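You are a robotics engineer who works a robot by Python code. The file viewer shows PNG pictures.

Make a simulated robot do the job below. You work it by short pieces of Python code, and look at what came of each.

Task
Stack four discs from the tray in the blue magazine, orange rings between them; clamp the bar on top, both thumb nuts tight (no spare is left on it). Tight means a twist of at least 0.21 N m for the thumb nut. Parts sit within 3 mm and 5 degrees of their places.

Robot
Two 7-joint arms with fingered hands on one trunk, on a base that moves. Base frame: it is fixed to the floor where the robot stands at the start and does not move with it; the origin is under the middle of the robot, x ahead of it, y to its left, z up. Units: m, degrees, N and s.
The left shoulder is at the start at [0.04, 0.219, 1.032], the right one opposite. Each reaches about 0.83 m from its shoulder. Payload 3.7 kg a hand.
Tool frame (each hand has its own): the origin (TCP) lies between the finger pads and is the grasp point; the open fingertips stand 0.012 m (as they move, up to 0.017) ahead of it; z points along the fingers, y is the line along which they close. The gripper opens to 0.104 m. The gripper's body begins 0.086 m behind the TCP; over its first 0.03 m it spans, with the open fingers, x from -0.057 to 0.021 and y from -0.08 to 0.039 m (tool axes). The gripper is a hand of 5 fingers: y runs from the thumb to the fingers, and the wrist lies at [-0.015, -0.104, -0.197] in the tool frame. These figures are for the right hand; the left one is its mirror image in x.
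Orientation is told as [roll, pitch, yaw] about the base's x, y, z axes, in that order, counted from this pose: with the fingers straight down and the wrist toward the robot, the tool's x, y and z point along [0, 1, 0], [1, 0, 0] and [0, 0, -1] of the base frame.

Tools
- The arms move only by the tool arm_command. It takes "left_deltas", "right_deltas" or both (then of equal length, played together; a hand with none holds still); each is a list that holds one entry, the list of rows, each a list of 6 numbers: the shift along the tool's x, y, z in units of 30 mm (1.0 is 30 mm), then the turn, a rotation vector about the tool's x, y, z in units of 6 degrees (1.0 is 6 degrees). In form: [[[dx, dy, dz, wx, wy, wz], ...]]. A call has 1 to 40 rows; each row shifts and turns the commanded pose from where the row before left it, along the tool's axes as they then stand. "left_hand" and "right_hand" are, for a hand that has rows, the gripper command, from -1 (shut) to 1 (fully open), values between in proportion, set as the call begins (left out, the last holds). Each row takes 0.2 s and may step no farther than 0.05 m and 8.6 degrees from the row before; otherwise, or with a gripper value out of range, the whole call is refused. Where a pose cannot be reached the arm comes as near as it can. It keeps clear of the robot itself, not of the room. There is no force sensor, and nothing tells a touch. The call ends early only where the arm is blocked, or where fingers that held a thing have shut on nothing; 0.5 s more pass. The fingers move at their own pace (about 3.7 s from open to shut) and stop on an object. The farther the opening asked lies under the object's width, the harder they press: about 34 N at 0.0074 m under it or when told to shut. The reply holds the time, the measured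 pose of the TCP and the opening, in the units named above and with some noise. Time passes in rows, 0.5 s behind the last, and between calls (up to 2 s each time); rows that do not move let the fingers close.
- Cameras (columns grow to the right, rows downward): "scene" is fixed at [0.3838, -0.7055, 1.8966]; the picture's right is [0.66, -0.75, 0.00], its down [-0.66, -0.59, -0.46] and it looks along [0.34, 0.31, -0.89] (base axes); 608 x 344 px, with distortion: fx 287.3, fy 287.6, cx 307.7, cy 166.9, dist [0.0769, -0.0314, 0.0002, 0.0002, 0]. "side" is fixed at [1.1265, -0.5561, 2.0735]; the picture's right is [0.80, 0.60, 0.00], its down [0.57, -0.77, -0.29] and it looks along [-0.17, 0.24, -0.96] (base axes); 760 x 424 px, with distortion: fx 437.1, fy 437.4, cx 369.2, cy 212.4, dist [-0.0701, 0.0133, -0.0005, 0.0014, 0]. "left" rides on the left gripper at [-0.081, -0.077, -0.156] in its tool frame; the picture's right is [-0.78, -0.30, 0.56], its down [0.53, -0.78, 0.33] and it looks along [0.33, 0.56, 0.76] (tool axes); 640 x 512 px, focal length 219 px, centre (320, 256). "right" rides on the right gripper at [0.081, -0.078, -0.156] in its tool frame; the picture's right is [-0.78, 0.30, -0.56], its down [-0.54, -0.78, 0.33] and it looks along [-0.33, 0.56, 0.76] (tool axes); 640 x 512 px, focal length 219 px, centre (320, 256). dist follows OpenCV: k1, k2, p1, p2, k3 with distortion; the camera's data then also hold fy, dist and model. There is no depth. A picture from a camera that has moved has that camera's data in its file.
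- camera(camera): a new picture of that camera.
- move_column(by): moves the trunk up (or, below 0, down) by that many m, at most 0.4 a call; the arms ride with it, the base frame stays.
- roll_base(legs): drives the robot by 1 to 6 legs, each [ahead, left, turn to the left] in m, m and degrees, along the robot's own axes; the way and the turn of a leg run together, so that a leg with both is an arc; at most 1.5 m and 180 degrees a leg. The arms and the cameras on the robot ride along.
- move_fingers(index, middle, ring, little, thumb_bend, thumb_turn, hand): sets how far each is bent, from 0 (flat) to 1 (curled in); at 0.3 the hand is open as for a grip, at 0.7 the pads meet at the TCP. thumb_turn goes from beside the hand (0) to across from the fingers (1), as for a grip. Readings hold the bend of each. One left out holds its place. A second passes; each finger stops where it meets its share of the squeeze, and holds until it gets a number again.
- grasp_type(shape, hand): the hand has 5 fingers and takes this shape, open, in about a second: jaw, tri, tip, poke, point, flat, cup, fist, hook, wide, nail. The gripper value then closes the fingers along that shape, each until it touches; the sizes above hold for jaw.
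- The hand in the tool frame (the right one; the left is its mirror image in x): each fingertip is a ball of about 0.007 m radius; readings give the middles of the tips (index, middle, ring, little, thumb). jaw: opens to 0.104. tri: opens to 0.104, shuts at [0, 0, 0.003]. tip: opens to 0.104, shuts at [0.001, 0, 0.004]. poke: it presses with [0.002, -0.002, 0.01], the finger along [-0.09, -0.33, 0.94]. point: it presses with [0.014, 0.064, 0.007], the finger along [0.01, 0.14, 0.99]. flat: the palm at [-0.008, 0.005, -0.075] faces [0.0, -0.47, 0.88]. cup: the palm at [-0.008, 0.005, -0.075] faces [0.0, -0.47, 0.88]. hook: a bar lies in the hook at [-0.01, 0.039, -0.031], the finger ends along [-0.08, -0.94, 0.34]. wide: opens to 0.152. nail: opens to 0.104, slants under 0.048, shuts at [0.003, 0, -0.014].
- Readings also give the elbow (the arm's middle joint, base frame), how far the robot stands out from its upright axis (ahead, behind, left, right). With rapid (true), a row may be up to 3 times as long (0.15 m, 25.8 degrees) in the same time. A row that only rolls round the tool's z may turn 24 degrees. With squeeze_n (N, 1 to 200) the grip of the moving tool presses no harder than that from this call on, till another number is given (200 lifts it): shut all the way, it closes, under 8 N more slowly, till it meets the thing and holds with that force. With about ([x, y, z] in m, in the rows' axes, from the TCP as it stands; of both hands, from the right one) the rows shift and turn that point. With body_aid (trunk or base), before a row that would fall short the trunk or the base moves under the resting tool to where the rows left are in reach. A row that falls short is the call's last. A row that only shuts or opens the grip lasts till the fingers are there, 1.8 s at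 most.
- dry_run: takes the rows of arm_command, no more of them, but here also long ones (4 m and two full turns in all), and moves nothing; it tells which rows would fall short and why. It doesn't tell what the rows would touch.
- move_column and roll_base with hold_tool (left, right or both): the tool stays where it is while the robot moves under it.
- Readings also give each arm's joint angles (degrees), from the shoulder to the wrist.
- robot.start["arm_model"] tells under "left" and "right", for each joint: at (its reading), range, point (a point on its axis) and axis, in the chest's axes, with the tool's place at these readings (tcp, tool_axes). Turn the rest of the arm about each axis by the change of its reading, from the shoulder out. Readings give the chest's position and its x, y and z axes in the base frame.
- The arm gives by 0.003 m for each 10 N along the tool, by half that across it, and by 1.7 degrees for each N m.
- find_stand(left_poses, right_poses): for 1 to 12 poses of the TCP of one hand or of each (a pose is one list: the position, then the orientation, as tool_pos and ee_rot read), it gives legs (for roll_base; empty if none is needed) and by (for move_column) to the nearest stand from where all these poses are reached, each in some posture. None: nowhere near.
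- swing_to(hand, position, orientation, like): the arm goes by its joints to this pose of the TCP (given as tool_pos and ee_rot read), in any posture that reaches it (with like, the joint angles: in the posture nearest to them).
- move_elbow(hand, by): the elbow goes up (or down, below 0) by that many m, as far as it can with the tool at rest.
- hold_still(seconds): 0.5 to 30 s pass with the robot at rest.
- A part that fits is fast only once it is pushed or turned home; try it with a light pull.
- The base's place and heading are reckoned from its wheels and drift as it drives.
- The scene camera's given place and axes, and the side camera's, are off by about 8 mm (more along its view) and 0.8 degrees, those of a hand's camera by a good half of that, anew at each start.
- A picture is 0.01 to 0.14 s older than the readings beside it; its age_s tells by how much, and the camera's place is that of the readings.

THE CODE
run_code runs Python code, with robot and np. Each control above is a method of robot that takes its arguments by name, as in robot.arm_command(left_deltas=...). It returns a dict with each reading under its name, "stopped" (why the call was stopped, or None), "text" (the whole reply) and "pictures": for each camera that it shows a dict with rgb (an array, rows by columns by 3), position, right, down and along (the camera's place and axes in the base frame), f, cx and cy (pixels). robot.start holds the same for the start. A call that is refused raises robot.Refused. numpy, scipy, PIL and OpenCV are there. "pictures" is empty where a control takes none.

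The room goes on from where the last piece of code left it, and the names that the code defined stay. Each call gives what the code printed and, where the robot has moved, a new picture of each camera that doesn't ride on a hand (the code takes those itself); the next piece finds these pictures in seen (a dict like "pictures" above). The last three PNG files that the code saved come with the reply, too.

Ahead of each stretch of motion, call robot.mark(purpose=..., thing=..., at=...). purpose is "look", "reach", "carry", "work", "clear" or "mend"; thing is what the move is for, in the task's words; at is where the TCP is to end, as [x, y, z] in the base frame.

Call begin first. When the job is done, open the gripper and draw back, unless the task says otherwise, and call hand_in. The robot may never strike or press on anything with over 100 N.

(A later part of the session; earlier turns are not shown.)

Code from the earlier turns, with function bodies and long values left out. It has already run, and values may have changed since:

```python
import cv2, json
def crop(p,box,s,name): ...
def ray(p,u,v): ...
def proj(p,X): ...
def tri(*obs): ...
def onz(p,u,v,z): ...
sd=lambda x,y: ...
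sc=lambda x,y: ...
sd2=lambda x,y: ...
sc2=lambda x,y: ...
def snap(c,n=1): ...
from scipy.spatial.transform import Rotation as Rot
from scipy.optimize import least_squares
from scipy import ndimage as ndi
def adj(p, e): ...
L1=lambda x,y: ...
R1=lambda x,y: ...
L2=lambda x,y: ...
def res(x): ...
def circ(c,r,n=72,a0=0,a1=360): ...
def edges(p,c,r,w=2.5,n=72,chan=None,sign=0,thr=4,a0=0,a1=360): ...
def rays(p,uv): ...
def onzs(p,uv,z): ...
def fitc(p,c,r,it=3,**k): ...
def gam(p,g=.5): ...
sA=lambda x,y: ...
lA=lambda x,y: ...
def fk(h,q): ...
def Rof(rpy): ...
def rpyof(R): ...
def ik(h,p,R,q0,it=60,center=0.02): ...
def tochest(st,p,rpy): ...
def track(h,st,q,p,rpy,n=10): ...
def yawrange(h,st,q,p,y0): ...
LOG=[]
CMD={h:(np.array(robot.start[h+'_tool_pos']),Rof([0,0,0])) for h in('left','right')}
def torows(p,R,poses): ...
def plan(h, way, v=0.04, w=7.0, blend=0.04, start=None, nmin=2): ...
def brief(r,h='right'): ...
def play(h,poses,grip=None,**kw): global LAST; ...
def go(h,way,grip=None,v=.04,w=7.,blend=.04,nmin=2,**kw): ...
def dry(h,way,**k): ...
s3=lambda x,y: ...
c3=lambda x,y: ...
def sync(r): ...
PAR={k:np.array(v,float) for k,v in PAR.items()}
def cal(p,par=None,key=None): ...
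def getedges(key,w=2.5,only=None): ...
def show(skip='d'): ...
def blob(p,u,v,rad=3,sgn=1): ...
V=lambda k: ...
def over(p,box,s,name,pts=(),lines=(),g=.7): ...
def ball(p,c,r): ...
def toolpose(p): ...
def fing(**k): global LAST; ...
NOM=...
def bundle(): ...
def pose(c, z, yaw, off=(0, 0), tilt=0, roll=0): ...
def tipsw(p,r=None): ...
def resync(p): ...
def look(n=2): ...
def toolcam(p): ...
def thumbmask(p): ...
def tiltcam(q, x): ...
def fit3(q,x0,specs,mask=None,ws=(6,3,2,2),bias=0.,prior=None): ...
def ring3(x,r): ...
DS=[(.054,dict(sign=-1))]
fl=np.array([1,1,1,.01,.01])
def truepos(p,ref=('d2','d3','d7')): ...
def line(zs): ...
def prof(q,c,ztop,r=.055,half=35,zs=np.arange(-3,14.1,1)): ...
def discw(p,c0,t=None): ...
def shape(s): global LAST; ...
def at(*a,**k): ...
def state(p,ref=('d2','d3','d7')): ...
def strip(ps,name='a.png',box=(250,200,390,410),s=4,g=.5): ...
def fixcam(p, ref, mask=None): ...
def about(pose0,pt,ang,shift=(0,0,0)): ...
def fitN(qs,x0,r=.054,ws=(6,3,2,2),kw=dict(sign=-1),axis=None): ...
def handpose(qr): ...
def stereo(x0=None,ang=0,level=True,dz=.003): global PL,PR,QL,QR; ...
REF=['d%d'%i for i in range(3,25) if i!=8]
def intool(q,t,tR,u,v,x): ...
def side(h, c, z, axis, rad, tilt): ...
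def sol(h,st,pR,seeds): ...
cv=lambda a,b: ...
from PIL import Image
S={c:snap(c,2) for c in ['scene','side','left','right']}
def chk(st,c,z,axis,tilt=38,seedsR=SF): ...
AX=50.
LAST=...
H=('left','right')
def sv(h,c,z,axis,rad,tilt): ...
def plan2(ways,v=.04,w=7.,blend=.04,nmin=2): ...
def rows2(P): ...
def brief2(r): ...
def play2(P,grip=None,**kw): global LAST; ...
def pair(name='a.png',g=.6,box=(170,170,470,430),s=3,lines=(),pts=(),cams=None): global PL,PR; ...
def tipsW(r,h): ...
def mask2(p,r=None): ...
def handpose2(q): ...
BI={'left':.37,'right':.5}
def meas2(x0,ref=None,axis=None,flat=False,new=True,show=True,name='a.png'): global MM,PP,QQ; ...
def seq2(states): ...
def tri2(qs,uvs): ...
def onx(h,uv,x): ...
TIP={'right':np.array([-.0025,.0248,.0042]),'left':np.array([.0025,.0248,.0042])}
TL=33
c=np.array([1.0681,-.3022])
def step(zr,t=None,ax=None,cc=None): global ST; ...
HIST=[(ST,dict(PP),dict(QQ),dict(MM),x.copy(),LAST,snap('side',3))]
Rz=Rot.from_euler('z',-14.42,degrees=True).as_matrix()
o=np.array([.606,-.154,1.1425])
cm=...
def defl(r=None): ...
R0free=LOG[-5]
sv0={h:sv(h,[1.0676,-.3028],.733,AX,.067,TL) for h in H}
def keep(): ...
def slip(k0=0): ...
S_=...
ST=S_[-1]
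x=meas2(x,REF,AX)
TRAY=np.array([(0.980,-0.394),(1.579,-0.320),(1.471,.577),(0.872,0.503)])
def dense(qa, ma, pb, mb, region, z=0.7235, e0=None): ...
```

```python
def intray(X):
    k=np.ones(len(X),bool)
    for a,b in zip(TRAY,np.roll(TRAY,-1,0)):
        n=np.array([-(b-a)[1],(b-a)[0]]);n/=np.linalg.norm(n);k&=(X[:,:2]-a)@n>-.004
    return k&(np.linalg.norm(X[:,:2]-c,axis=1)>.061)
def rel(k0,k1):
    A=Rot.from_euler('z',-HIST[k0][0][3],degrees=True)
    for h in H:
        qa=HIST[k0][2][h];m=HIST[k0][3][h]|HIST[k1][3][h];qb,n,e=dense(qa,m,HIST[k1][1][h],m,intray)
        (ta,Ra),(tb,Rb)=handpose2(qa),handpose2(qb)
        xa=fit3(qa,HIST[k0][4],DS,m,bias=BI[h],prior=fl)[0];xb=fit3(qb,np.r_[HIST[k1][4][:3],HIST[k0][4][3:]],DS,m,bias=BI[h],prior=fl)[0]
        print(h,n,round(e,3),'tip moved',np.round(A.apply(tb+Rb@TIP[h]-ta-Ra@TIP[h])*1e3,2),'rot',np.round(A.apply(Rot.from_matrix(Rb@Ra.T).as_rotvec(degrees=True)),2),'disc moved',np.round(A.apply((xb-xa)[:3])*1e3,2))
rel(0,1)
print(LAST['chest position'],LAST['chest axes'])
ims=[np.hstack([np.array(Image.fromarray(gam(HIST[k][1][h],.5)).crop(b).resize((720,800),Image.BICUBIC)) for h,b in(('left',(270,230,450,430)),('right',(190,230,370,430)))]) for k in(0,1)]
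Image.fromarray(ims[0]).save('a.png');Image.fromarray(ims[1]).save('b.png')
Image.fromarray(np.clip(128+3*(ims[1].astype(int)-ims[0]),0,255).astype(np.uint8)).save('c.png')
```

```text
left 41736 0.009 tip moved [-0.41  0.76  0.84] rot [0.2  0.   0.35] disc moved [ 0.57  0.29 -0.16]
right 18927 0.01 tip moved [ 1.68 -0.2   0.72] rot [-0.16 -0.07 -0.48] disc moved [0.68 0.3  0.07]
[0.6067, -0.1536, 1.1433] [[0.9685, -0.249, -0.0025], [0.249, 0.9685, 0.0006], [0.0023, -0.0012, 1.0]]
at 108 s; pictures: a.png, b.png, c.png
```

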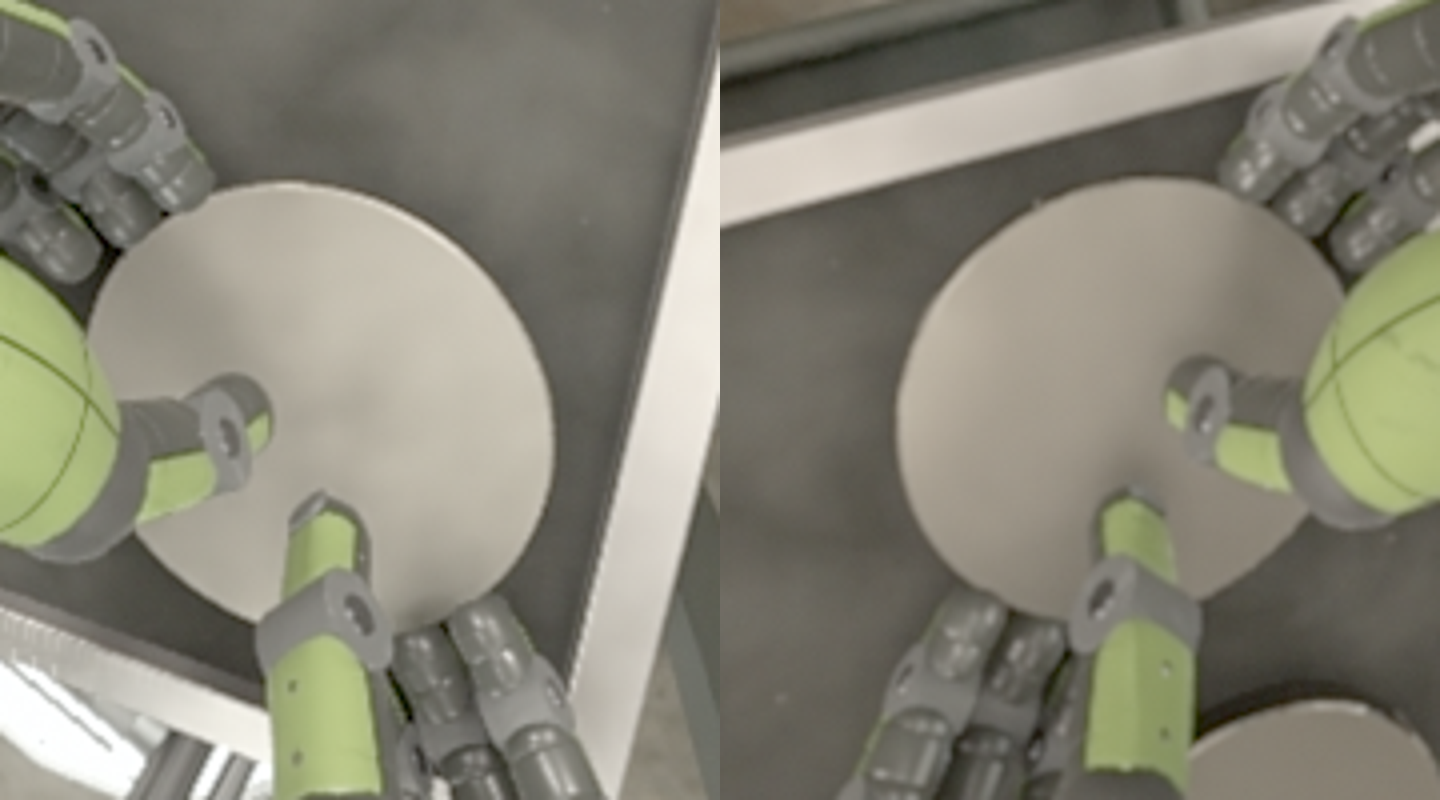

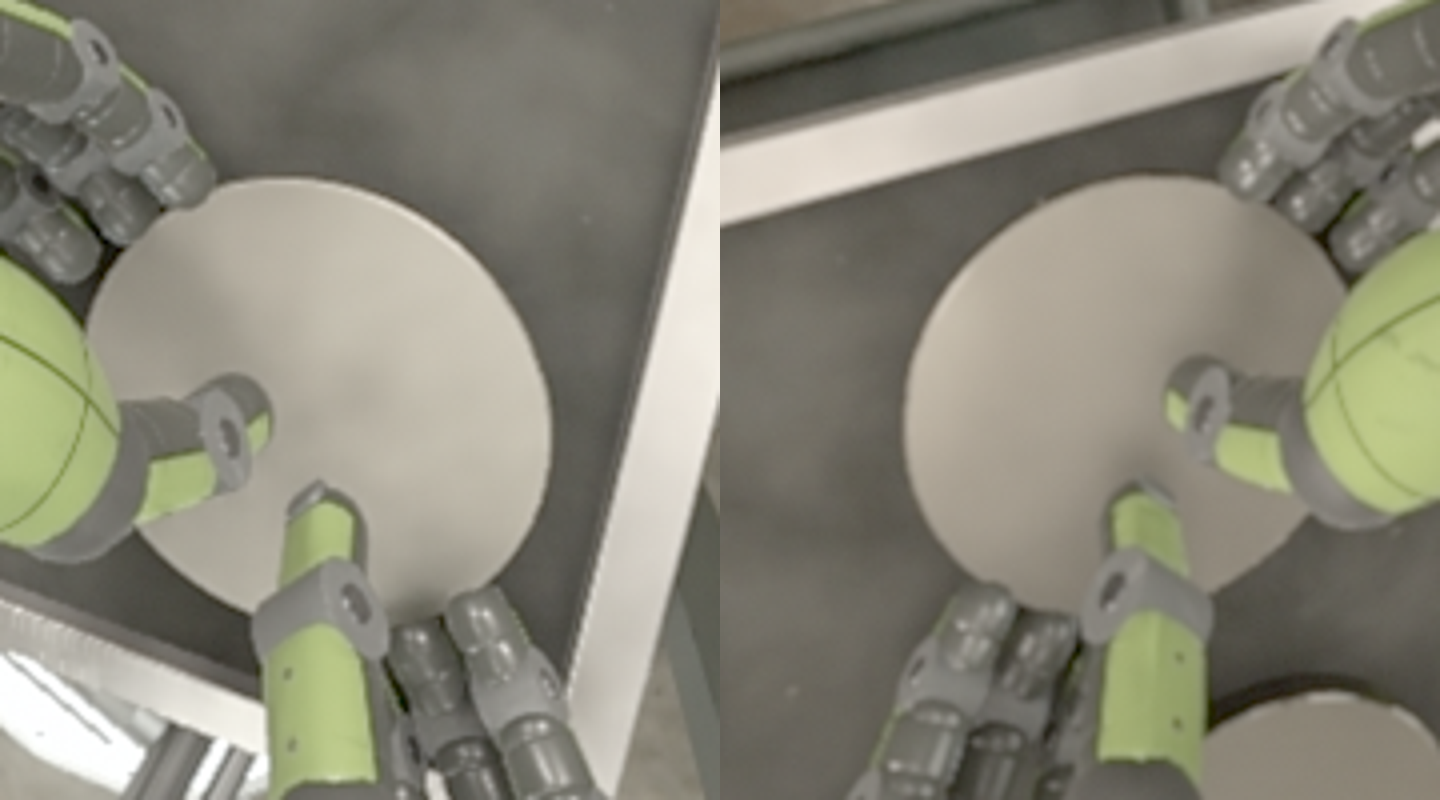

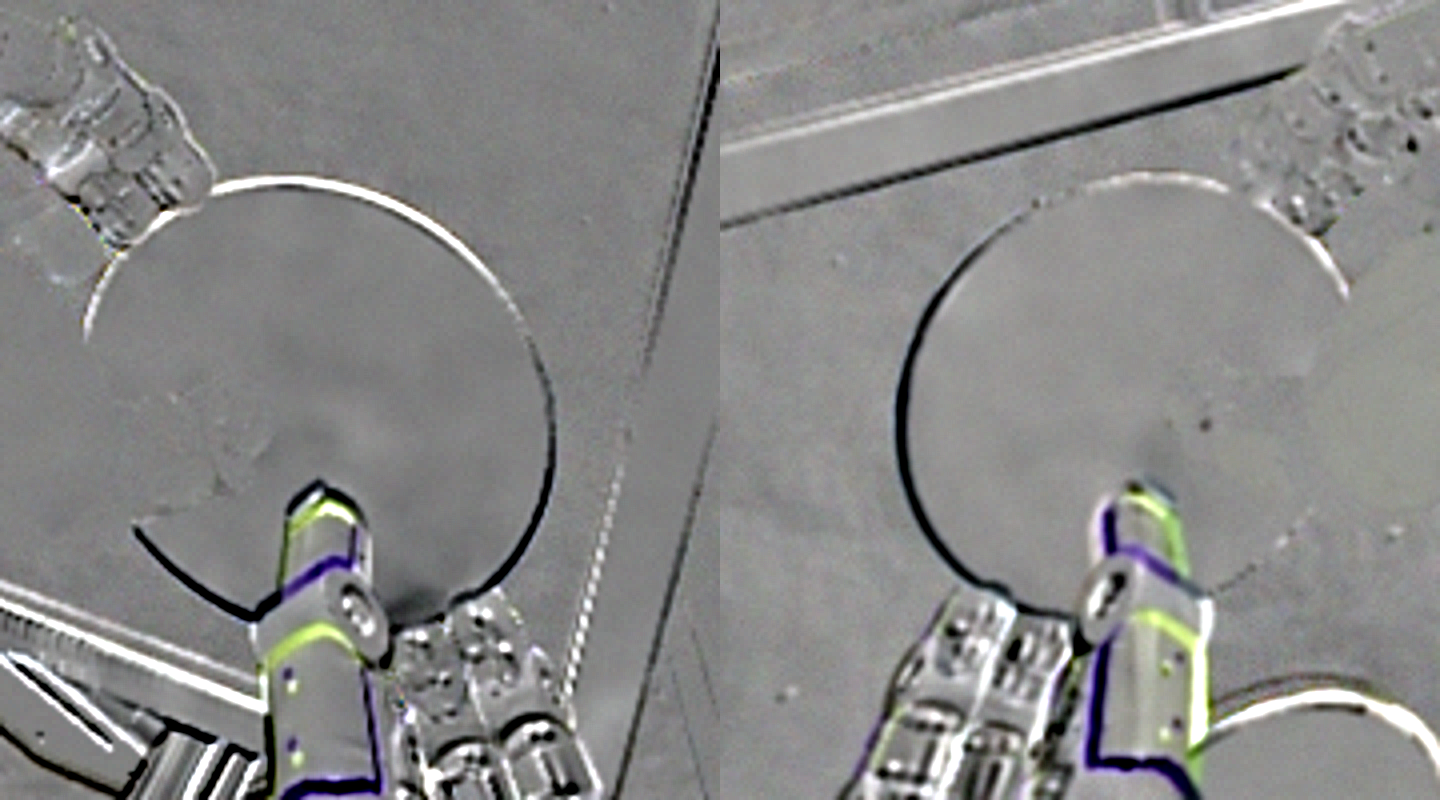

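```python
import linecache
ks=[k for k in linecache.cache if k.startswith('code')];print(ks)
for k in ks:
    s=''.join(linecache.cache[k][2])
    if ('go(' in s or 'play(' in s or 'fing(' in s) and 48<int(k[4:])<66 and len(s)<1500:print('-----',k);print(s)
```

```text
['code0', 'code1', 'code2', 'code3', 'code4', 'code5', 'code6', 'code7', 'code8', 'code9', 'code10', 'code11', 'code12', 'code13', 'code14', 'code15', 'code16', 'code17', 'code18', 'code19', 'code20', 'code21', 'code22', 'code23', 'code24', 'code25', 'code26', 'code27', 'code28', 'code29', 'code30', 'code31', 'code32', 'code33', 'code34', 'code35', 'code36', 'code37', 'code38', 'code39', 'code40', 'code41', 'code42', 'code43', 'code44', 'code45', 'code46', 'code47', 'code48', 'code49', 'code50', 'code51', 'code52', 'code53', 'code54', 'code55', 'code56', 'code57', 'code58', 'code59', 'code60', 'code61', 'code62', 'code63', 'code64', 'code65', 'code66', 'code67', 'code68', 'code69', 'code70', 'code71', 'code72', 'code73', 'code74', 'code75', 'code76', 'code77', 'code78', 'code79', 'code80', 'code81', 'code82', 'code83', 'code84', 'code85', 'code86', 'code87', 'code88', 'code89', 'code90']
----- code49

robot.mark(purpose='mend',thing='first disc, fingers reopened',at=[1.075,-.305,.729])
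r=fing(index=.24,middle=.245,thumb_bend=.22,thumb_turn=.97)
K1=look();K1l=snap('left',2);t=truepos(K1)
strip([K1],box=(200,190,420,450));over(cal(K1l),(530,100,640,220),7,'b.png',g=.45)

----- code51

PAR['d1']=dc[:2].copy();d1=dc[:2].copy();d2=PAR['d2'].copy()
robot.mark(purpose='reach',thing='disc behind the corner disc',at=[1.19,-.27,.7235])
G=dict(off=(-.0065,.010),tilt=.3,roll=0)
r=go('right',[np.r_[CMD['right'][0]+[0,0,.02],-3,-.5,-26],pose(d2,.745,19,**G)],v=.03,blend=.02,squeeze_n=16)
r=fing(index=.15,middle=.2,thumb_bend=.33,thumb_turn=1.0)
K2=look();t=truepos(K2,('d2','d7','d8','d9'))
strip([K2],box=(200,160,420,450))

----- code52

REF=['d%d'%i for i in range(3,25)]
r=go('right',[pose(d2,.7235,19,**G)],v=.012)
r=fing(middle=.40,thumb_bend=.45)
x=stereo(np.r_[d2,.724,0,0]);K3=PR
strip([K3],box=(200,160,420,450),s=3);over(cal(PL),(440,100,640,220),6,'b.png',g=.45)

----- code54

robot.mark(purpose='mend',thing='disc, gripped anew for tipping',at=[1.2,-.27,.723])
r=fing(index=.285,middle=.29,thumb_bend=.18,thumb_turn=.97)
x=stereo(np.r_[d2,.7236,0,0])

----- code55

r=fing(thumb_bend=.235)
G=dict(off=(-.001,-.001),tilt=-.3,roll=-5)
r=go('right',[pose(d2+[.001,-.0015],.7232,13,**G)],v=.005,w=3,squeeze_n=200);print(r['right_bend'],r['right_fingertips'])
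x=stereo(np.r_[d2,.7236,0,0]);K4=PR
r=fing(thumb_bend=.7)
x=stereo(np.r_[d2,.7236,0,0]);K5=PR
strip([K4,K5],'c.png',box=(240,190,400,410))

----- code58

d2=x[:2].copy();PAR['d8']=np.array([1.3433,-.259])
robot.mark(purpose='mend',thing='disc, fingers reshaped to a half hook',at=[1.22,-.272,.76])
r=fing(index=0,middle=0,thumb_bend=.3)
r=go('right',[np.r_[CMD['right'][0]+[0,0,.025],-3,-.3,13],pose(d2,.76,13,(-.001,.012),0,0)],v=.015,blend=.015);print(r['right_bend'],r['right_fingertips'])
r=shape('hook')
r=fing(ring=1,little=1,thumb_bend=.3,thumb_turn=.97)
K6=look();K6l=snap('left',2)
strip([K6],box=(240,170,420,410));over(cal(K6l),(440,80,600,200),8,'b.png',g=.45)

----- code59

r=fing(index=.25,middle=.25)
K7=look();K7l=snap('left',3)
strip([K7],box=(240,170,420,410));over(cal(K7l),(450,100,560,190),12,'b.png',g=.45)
at 108 s; pictures: none, as the robot has not moved
```

```python
r=robot.hold_still(seconds=1.0);LAST=r;LOG.append(r);brief2(r);defl()
x=meas2(x,REF,AX,show=False);keep();rel(1,2)
```

```text
t 109.3 stop None chest z 1.1427 base [0.6041, -0.1509, -14.6]
  left [ 1.0941 -0.2718  0.7383] [0.2, 32.4, 50.8] err [ 7.  13.6 -2. ] q [  71.   12.  -94.   69. -109.   79.  -54.] tips [-0.0065  0.0249  0.0042] [0.0109 0.0269 0.0036] w [ 1.111  -0.2614  0.7214  1.0988 -0.2488  0.7209]
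  right [ 1.0474 -0.3339  0.7394] [-0.2, 32.1, -130.5] err [ -6.5 -10.   -3. ] q [  74.   22. -102.   86. -104.   77.    4.] tips [0.0059 0.0238 0.0041] [-0.0112  0.0268  0.0035] w [ 1.0402 -0.3514  0.7233  1.0253 -0.3425  0.7222]
  give left [14.7  1.5 -2.9] [ 0.46 -2.04  0.56] bend [0.56, 0.55, 0.56]
  give right [-11.3  -1.6  -3.6] [-0.06  2.07 -0.63] bend [0.57, 0.55, 0.57]
disc [ 1.0694 -0.3003  0.7244 -0.3672  0.7422] 107 109
  left true-cmd [ 9.  12.8  0.4] rot [ 0.3 32.3 50.6] mono-stereo [ 0.  -0.1 -0.2] tip z [0.7238 0.7233] 
     tips r [57.9 59.7 64.8] lat [-9.   8.4] z rel top [ 0.2 -0.3  3.4]
  right true-cmd [-6.4 -9.1 -3.8] rot [  -0.1   32.1 -130.4] mono-stereo [-0.2  0.1  0.1] tip z [0.7225 0.7215] 
     tips r [58.  60.3 64.4] lat [-10.1   7. ] z rel top [-2.6 -3.8  0.4]
left 42035 0.01 tip moved [ 1.94 -0.29 -0.72] rot [ 0.03 -0.17  0.03] disc moved [ 1.16 -0.29  0.12]
right 19347 0.009 tip moved [-0.22 -0.66 -0.97] rot [-0.    0.15  0.03] disc moved [ 1.07 -0.12 -0.06]
at 109 s; pictures: scene, side
```

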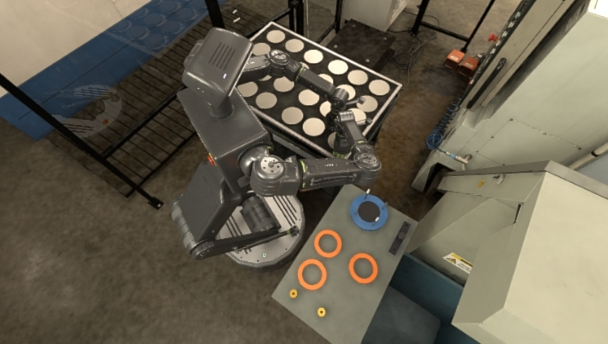

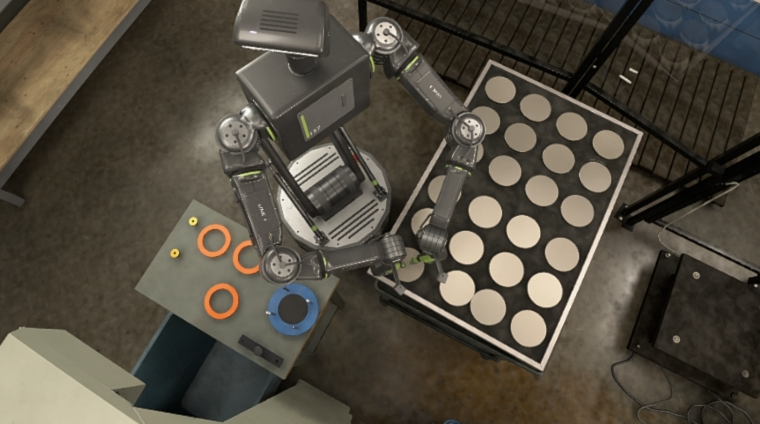

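```python
S_=[(*c,z,AX,rad,t) for z,rad,t in[(.7262,.044,34.4),(.7278,.044,34.8),(.729,.044,35)]]
r=play2(seq2(S_));ST=S_[-1];defl()
x=meas2(x,REF,AX);keep();rel(2,3);print(r['chest position'],r['chest axes'][2])
```

```text
t 110.4 stop None chest z 1.1427 base [0.6041, -0.1509, -14.6]
  left [ 1.0948 -0.2712  0.7427] [0.4, 32.7, 51.0] err [ 7.5 14.  -1.9] q [  71.   12.  -94.   69. -108.   79.  -54.] tips [-0.0063  0.024   0.0044] [0.0107 0.0261 0.0042] w [ 1.1109 -0.2613  0.726   1.0989 -0.2491  0.7251]
  right [ 1.0453 -0.3348  0.7426] [-0.5, 32.9, -130.6] err [ -8.4 -10.7  -4.1] q [  75.   23. -101.   88. -104.   76.    4.] tips [0.0059 0.0238 0.0041] [-0.0109  0.0259  0.0032] w [ 1.0382 -0.3521  0.7262  1.0239 -0.3429  0.7259]
  give left [15.7  1.  -2.9] [ 0.59 -2.51  0.92] bend [0.57, 0.56, 0.56]
  give right [-12.2  -0.5  -4.1] [ 0.17  1.99 -0.59] bend [0.57, 0.55, 0.57]
disc [ 1.0688 -0.3003  0.7283 -0.1103  0.3677] 98 112
  left true-cmd [10.  13.5  0.1] rot [ 0.5 32.6 51. ] mono-stereo [ 0.  -0.1 -0.2] tip z [0.728  0.7272] 
     tips r [58.9 60.3 66.1] lat [-9.4  7.6] z rel top [ 0.  -0.8  3.1]
  right true-cmd [-8.  -9.3 -4.8] rot [  -0.3   33.  -130.6] mono-stereo [-0.4 -0.1  0.9] tip z [0.7254 0.7251] 
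     tips r [58.7 60.5 65.4] lat [-9.2  7.6] z rel top [-3.2 -3.6 -0.1]
left 42497 0.012 tip moved [ 1.26 -0.24  4.08] rot [0.18 0.35 0.22] disc moved [-0.62  0.47  3.63]
right 19284 0.013 tip moved [-0.68  0.9   2.96] rot [ 0.22 -0.84  0.03] disc moved [-0.22  0.11  4.74]
[0.6074, -0.1538, 1.1427] [0.0033, -0.0014, 1.0]
at 111 s; pictures: scene, side, a.png
```

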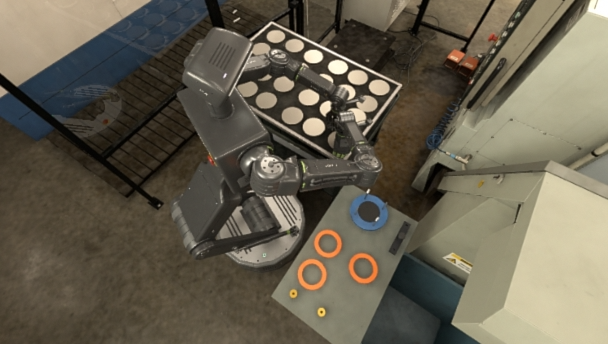

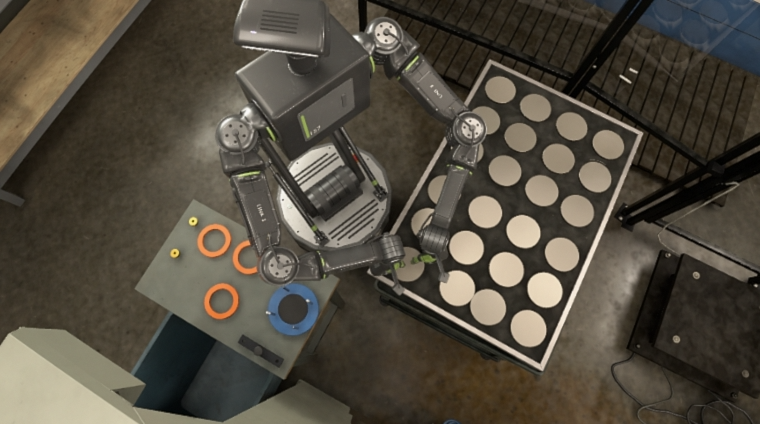

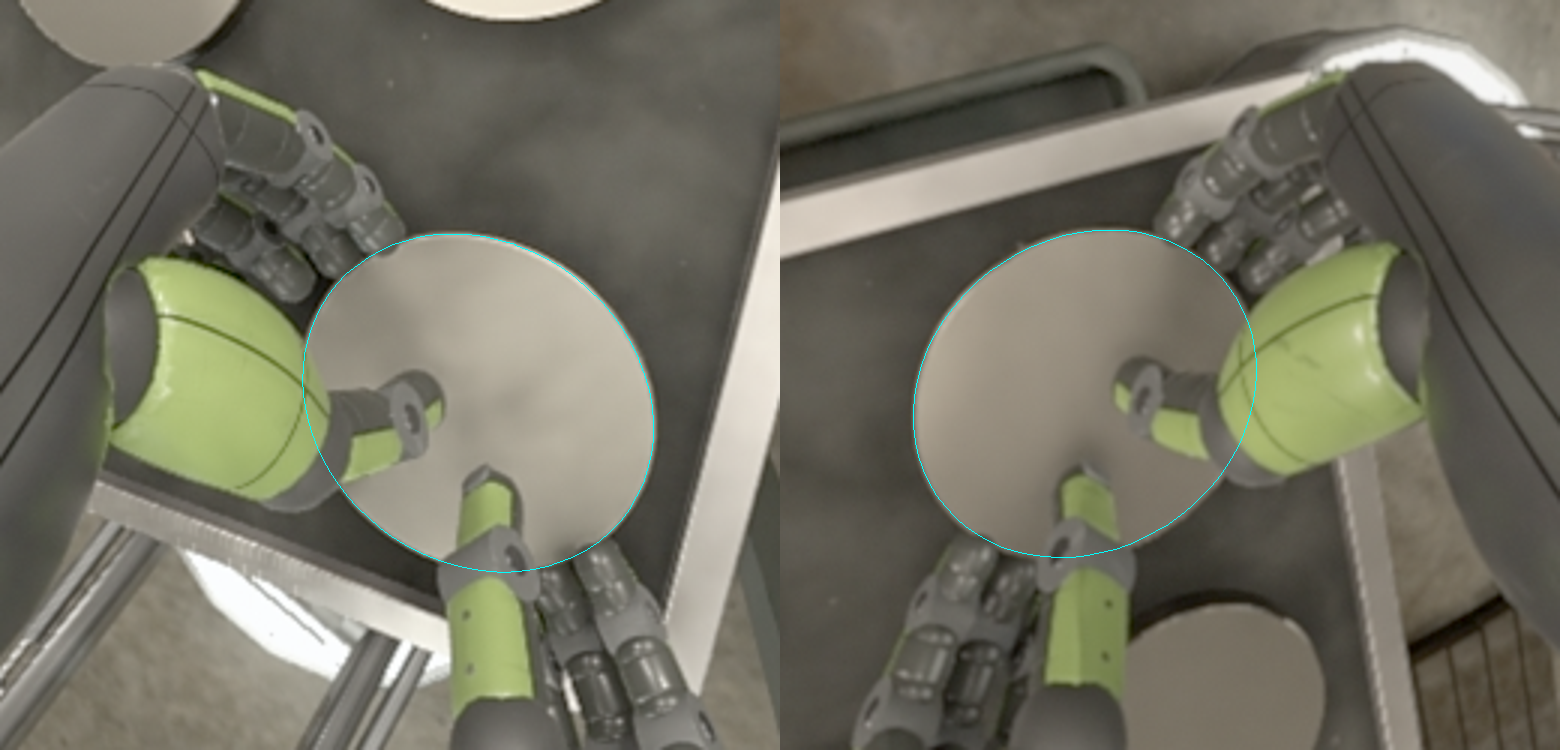

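```python
def ease(n):
    s=np.arange(1,n+1)/n;return s*s*(3-2*s)
def path(S1,n):
    a=np.array(ST,float);return [tuple(a+s*(np.array(S1)-a)) for s in ease(n)]
def run(S_,**k):
    global ST
    r=play2(seq2(S_),**k);ST=S_[-1];defl();return r
r=run(path((*c,.738,AX,.044,45),9))
x=meas2(np.r_[x[:2],.738],REF,AX);keep();rel(3,4)
```

```text
t 112.9 stop None chest z 1.1427 base [0.604, -0.1509, -14.6]
  left [ 1.0995 -0.2667  0.7548] [0.7, 42.7, 51.2] err [10.1 16.  -1.6] q [  70.   16.  -89.   68. -101.   76.  -62.] tips [-0.0061  0.0232  0.0038] [0.0099 0.0253 0.0046] w [ 1.1133 -0.2593  0.7362  1.1015 -0.2483  0.7344]
  right [ 1.0429 -0.3386  0.7539] [-0.3, 42.6, -130.2] err [ -8.7 -11.9  -4.6] q [  73.   31.  -99.   96. -107.   68.    4.] tips [0.006  0.0229 0.0038] [-0.0097  0.0241  0.003 ] w [ 1.0383 -0.3534  0.7356  1.0253 -0.3444  0.7354]
  give left [17.2  1.3 -3. ] [ 0.69 -2.44  0.81] bend [0.58, 0.56, 0.56]
  give right [-13.8  -1.5  -4.3] [-0.09  2.28 -0.37] bend [0.58, 0.57, 0.57]
disc [ 1.0707 -0.3009  0.7393  3.361   5.3655] 112 125
  left true-cmd [10.4 14.4  0.3] rot [ 0.7 42.7 51.1] mono-stereo [-0.  -0.3 -0.3] tip z [0.7381 0.7363] 
     tips r [58.7 59.8 67.7] lat [-7.1  8.7] z rel top [ 0.5 -3.1 -1.7]
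  right true-cmd [ -8.  -10.1  -4.2] rot [  -0.2   42.4 -130.1] mono-stereo [-0.5 -0.3  0.9] tip z [0.7361 0.7359] 
     tips r [59.8 61.  68. ] lat [-8.5  7.1] z rel top [-3.2 -5.2 -5.2]
left 42268 0.049 tip moved [1.27 0.25 8.82] rot [ 0.   10.1   0.08] disc moved [11.07 -4.78 23.26]
right 19249 0.191 tip moved [ 3.29 -0.07  8.99] rot [-0.19  3.64 -0.2 ] disc moved [ 11.82   3.36 -39.14]
at 113 s; pictures: scene, side, a.png
```

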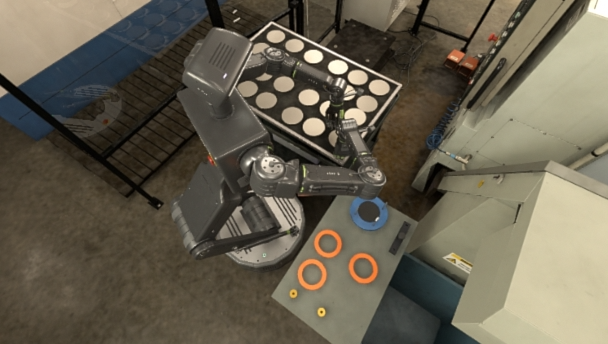

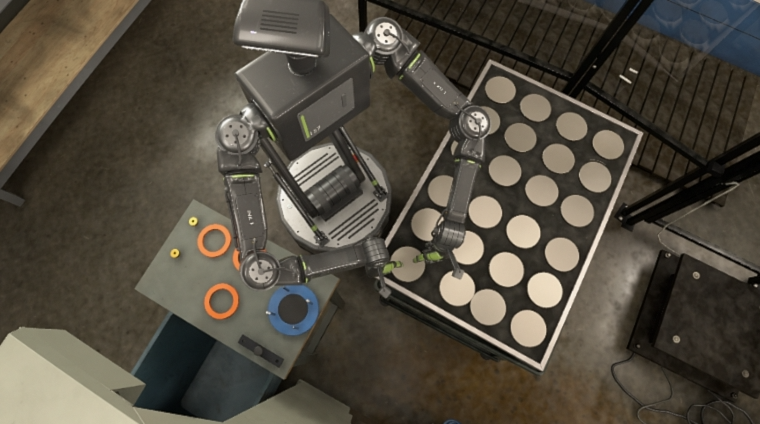

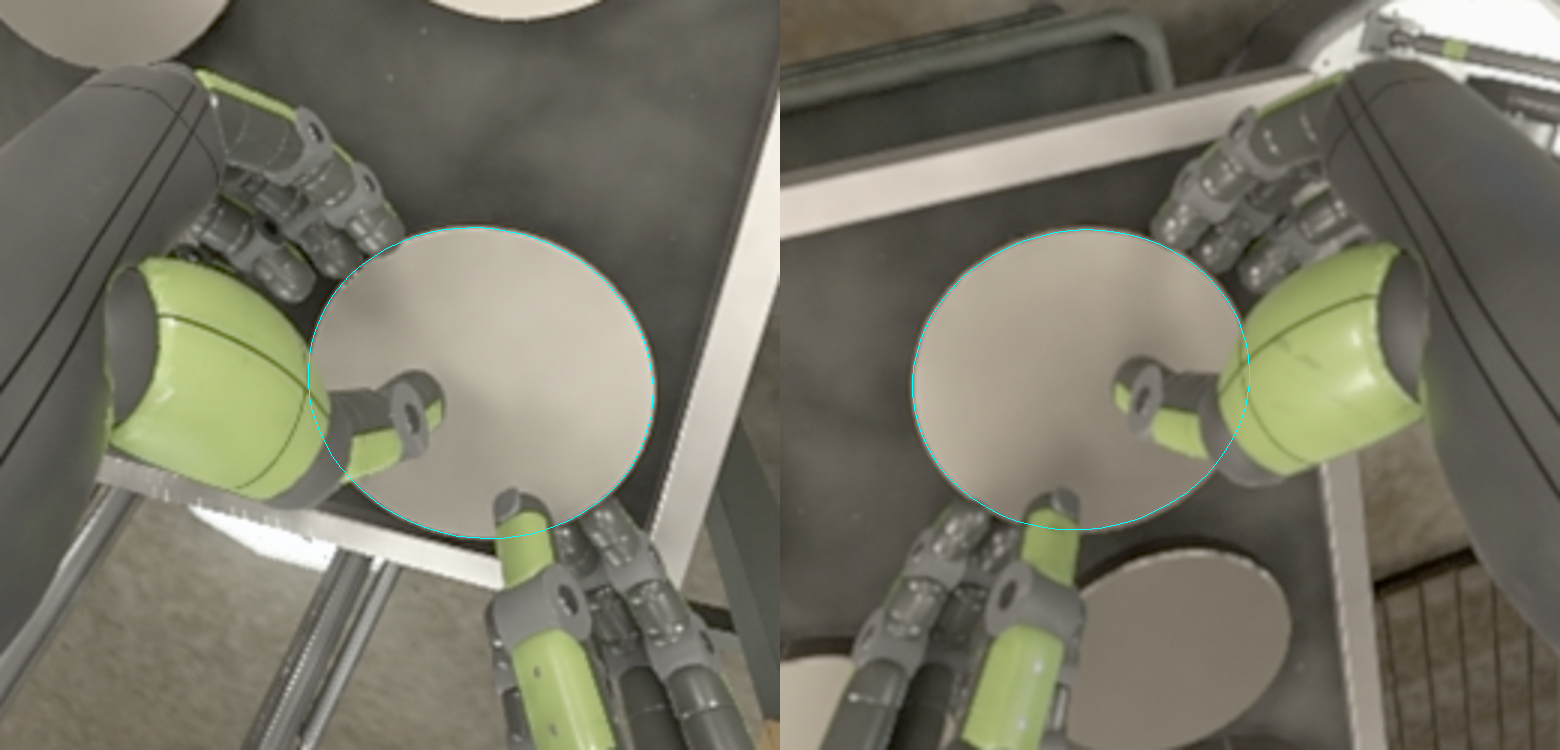

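```python
def inhand(k):
    _,pp,qq,mm,x,r,_=HIST[k]
    for h in H:
        t,tR=handpose2(qq[h]);n=Rot.from_rotvec([x[3],x[4],0],degrees=True).as_matrix()[:,2]
        print('  in',h,np.round(tR.T@(x[:3]-t)*1e3,1),np.round(np.degrees(np.arcsin((tR.T@n)[0])),1),r[h+'_fingertips'][2],r[h+'_fingertips'][4])
r=robot.hold_still(seconds=1.5);LAST=r;LOG.append(r);brief2(r);defl()
x=meas2(x,REF,AX,show=False);keep()
for k in(-2,-1):inhand(k)
def diffim(k0=-2,k1=-1,name='c.png'):
    ims=[np.hstack([np.array(Image.fromarray(gam(HIST[k][1][h],.5)).crop(b).resize((720,800),Image.BICUBIC)) for h,b in(('left',(270,230,450,430)),('right',(190,230,370,430)))]) for k in(k0,k1)]
    Image.fromarray(ims[1]).save('b.png');Image.fromarray(np.clip(128+3*(ims[1].astype(int)-ims[0]),0,255).astype(np.uint8)).save(name)
diffim()
```

```text
t 114.4 stop None chest z 1.1427 base [0.604, -0.1509, -14.6]
  left [ 1.0993 -0.2668  0.7548] [0.6, 42.8, 51.1] err [ 9.9 15.9 -1.6] q [  70.   16.  -89.   68. -101.   76.  -62.] tips [-0.0065  0.0238  0.0037] [0.0096 0.0265 0.0049] w [ 1.1137 -0.2593  0.7359  1.102  -0.2481  0.7333]
  right [ 1.0432 -0.3384  0.7542] [-0.3, 42.6, -130.2] err [ -8.4 -11.7  -4.3] q [  73.   31.  -99.   96. -107.   68.    4.] tips [0.006  0.024  0.0043] [-0.0133  0.0249  0.004 ] w [ 1.0383 -0.3535  0.7348  1.0229 -0.3418  0.7345]
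  give left [16.6  1.5 -2.8] [ 0.67 -2.41  0.71] bend [0.57, 0.56, 0.56]
  give right [-13.   -0.5  -4.2] [ 0.01  2.26 -0.2 ] bend [0.57, 0.56, 0.57]
disc [ 1.0695 -0.3004  0.7361  8.4193  8.6705] 100 126
  left true-cmd [10.6 14.5 -0. ] rot [ 0.7 42.7 51.1] mono-stereo [ 0.2 -0.2  0. ] tip z [0.7375 0.7349] 
     tips r [60.  60.7 67.8] lat [-8.5  6.8] z rel top [ 2.3 -3.6 -3.1]
  right true-cmd [-8.2 -9.1 -4.4] rot [  -0.1   42.4 -130. ] mono-stereo [-0.8 -0.6  2. ] tip z [0.7348 0.7344] 
     tips r [59.3 60.4 66.9] lat [-8.8 10. ] z rel top [ 1.4 -2.9 -2.6]
  in left [  1.6 -20.4  42.4] -5.8 [0.0273, 0.0257, -0.0001] [0.0002, -0.0264, 0.0026]
  in right [ -2.1 -23.1  41.3] 6.1 [-0.0269, 0.0249, -0.0003] [0.0004, -0.0245, 0.0037]
  in left [  3.  -18.8  45. ] -11.5 [0.0273, 0.0257, -0.0001] [0.0002, -0.0264, 0.0026]
  in right [ -2.7 -20.2  42.9] 12.0 [-0.0269, 0.0249, -0.0003] [0.0004, -0.0245, 0.0037]
at 115 s; pictures: scene, side, b.png, c.png
```

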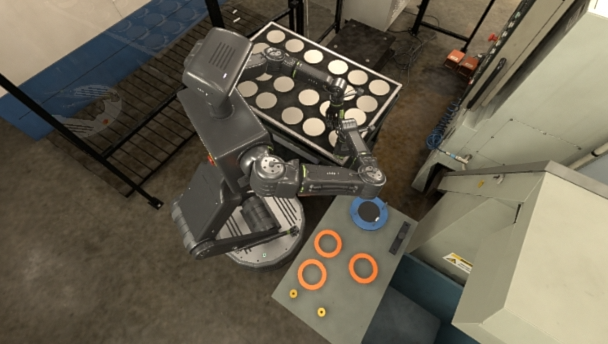

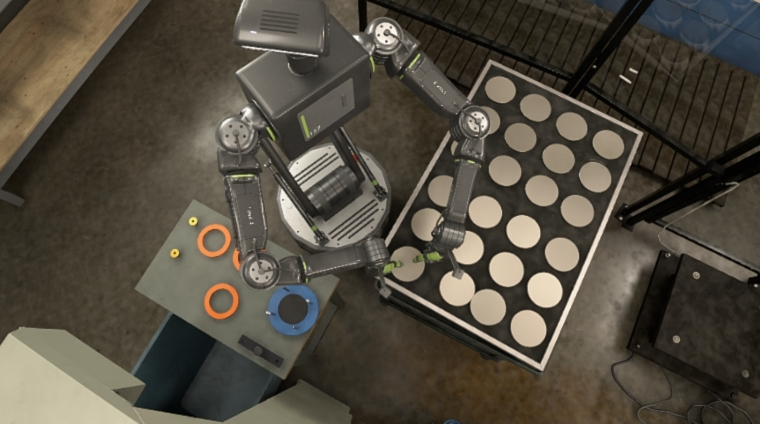

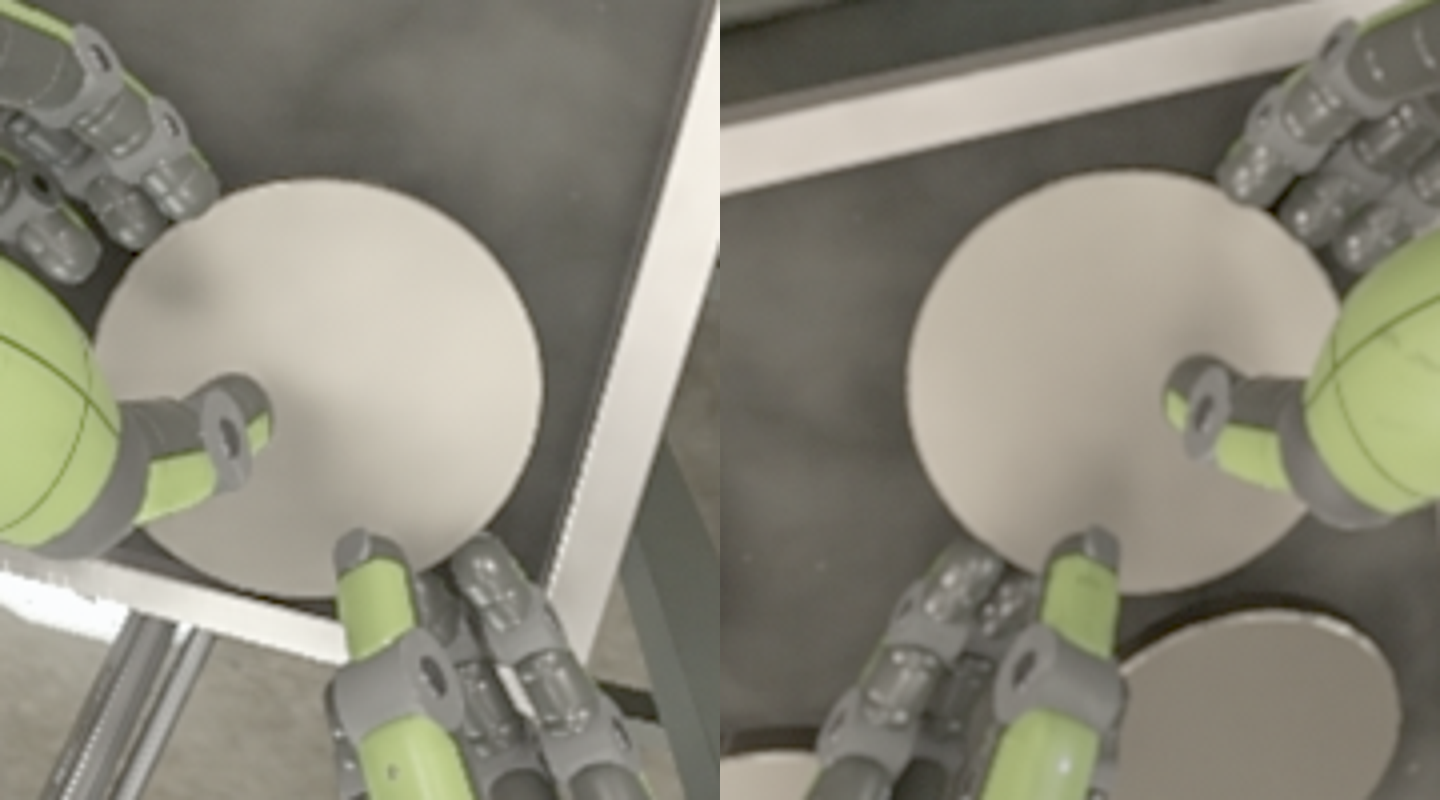

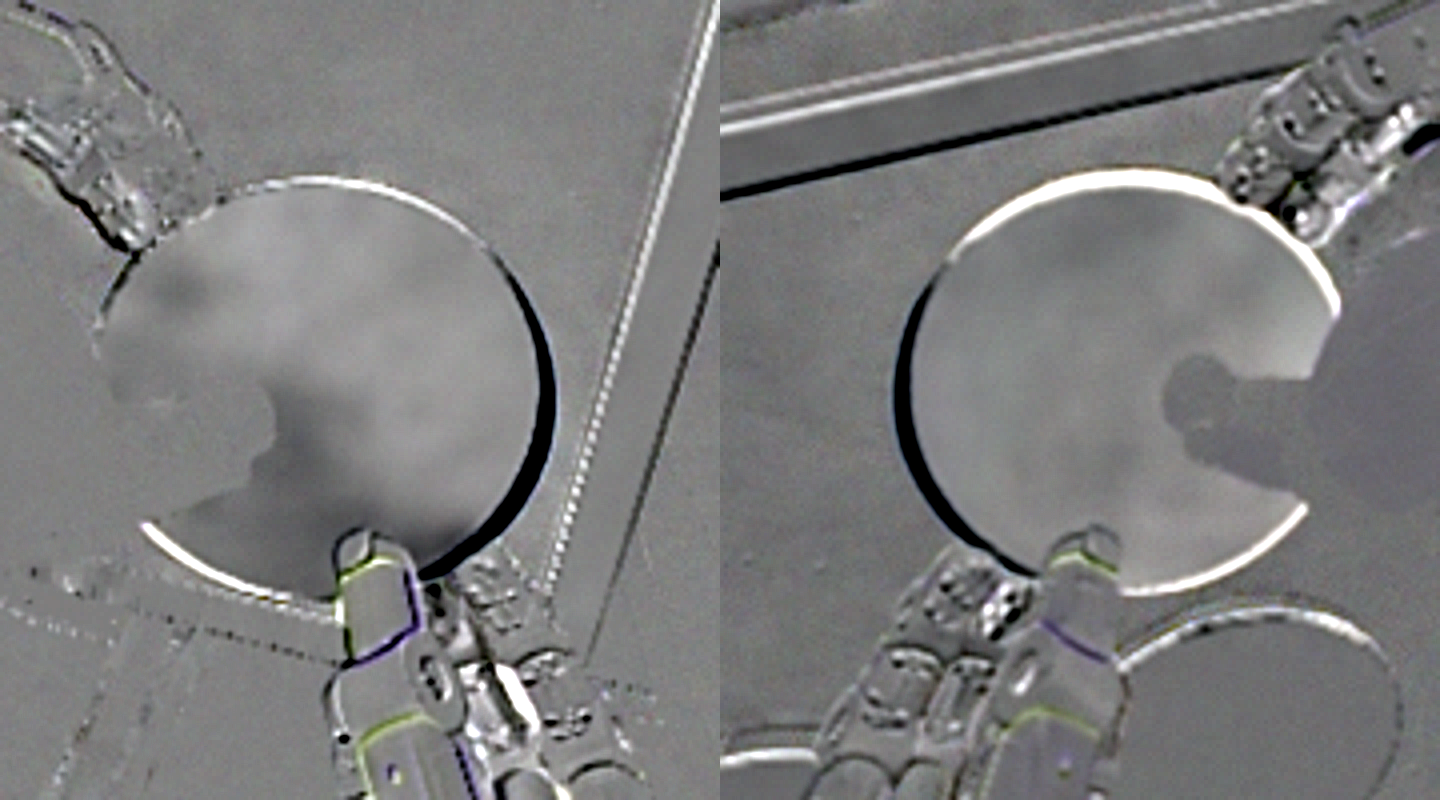

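```python
qq=HIST[3][2]
pair('a.png',g=.5,box=(200,230,470,512),s=3,cams=[qq['left'],qq['right']],pts=[tipsW(HIST[3][5],h) for h in H])
```

```text
at 115 s; pictures: a.png
```

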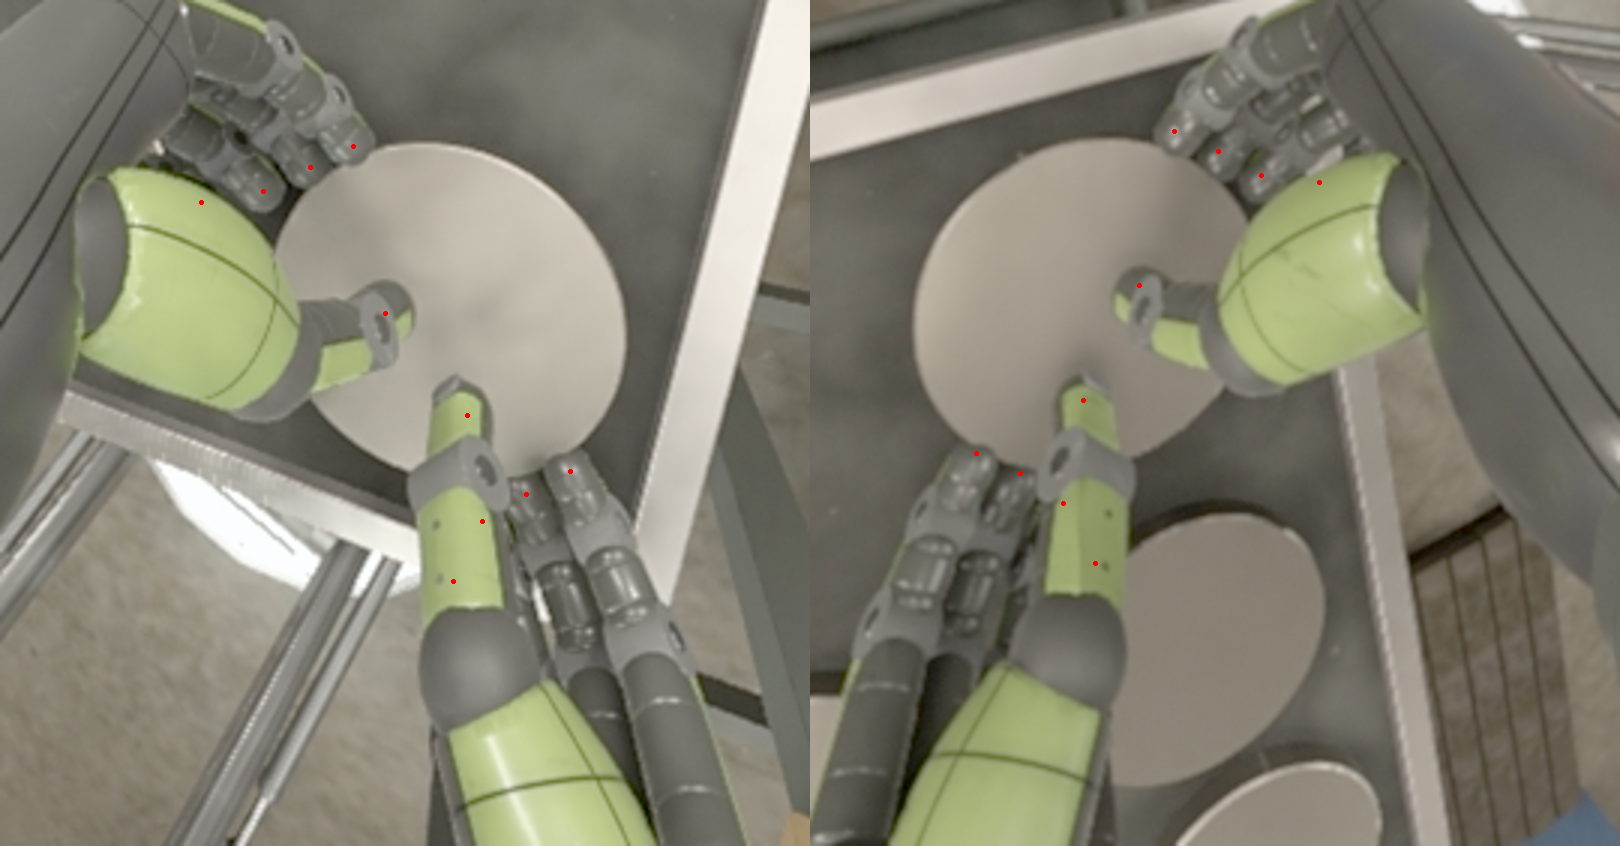

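```python
t,tR=handpose2(qq['right'])
U=lambda a:np.array([a[0]%810,a[1]])/3+[200,230]-.5
for n,a,b in[('ip hole',(486,470),(1147,313)),('mcp',(478,665),(1252,343)),('dip hole',(617,497),(1194,75)),('pip hole',(675,637),(1244,35))]:
    X,e=tri2([qq['left'],qq['right']],[U(a),U(b)]);print(n,tR.T@(X-t),e)
q=adj(NOM['left'],PAR['m_left']);q['fl']=S['left']['fl'];q['rgb']=S['left']['rgb']
T=np.array([[-0.0068, 0.0578, 0.0035], [0.0112, 0.0587, 0.0032], [0.0286, 0.0598, 0.0001]])
L=[np.array([T[0],T[0]+[0,np.sin(a)*.017,-np.cos(a)*.017]]) for a in np.radians([-20,0,20])]
over(q,(230,205,330,285),10,'a.png',[T],L,g=.45)
```

```text
ip hole [ 0.0086 -0.0356 -0.0181] [array([-1.2,  0.9]), array([-1.2, -0.8])]
mcp [ 0.0029 -0.0413 -0.0524] [array([-1.4,  1.5]), array([-1.5, -1.1])]
dip hole [0.0095 0.0455 0.0004] [array([-1.2,  0.9]), array([-1.2, -0.8])]
pip hole [ 0.0155  0.0395 -0.0356] [array([-0.7,  0.5]), array([-0.6, -0.4])]
at 115 s; pictures: a.png
```

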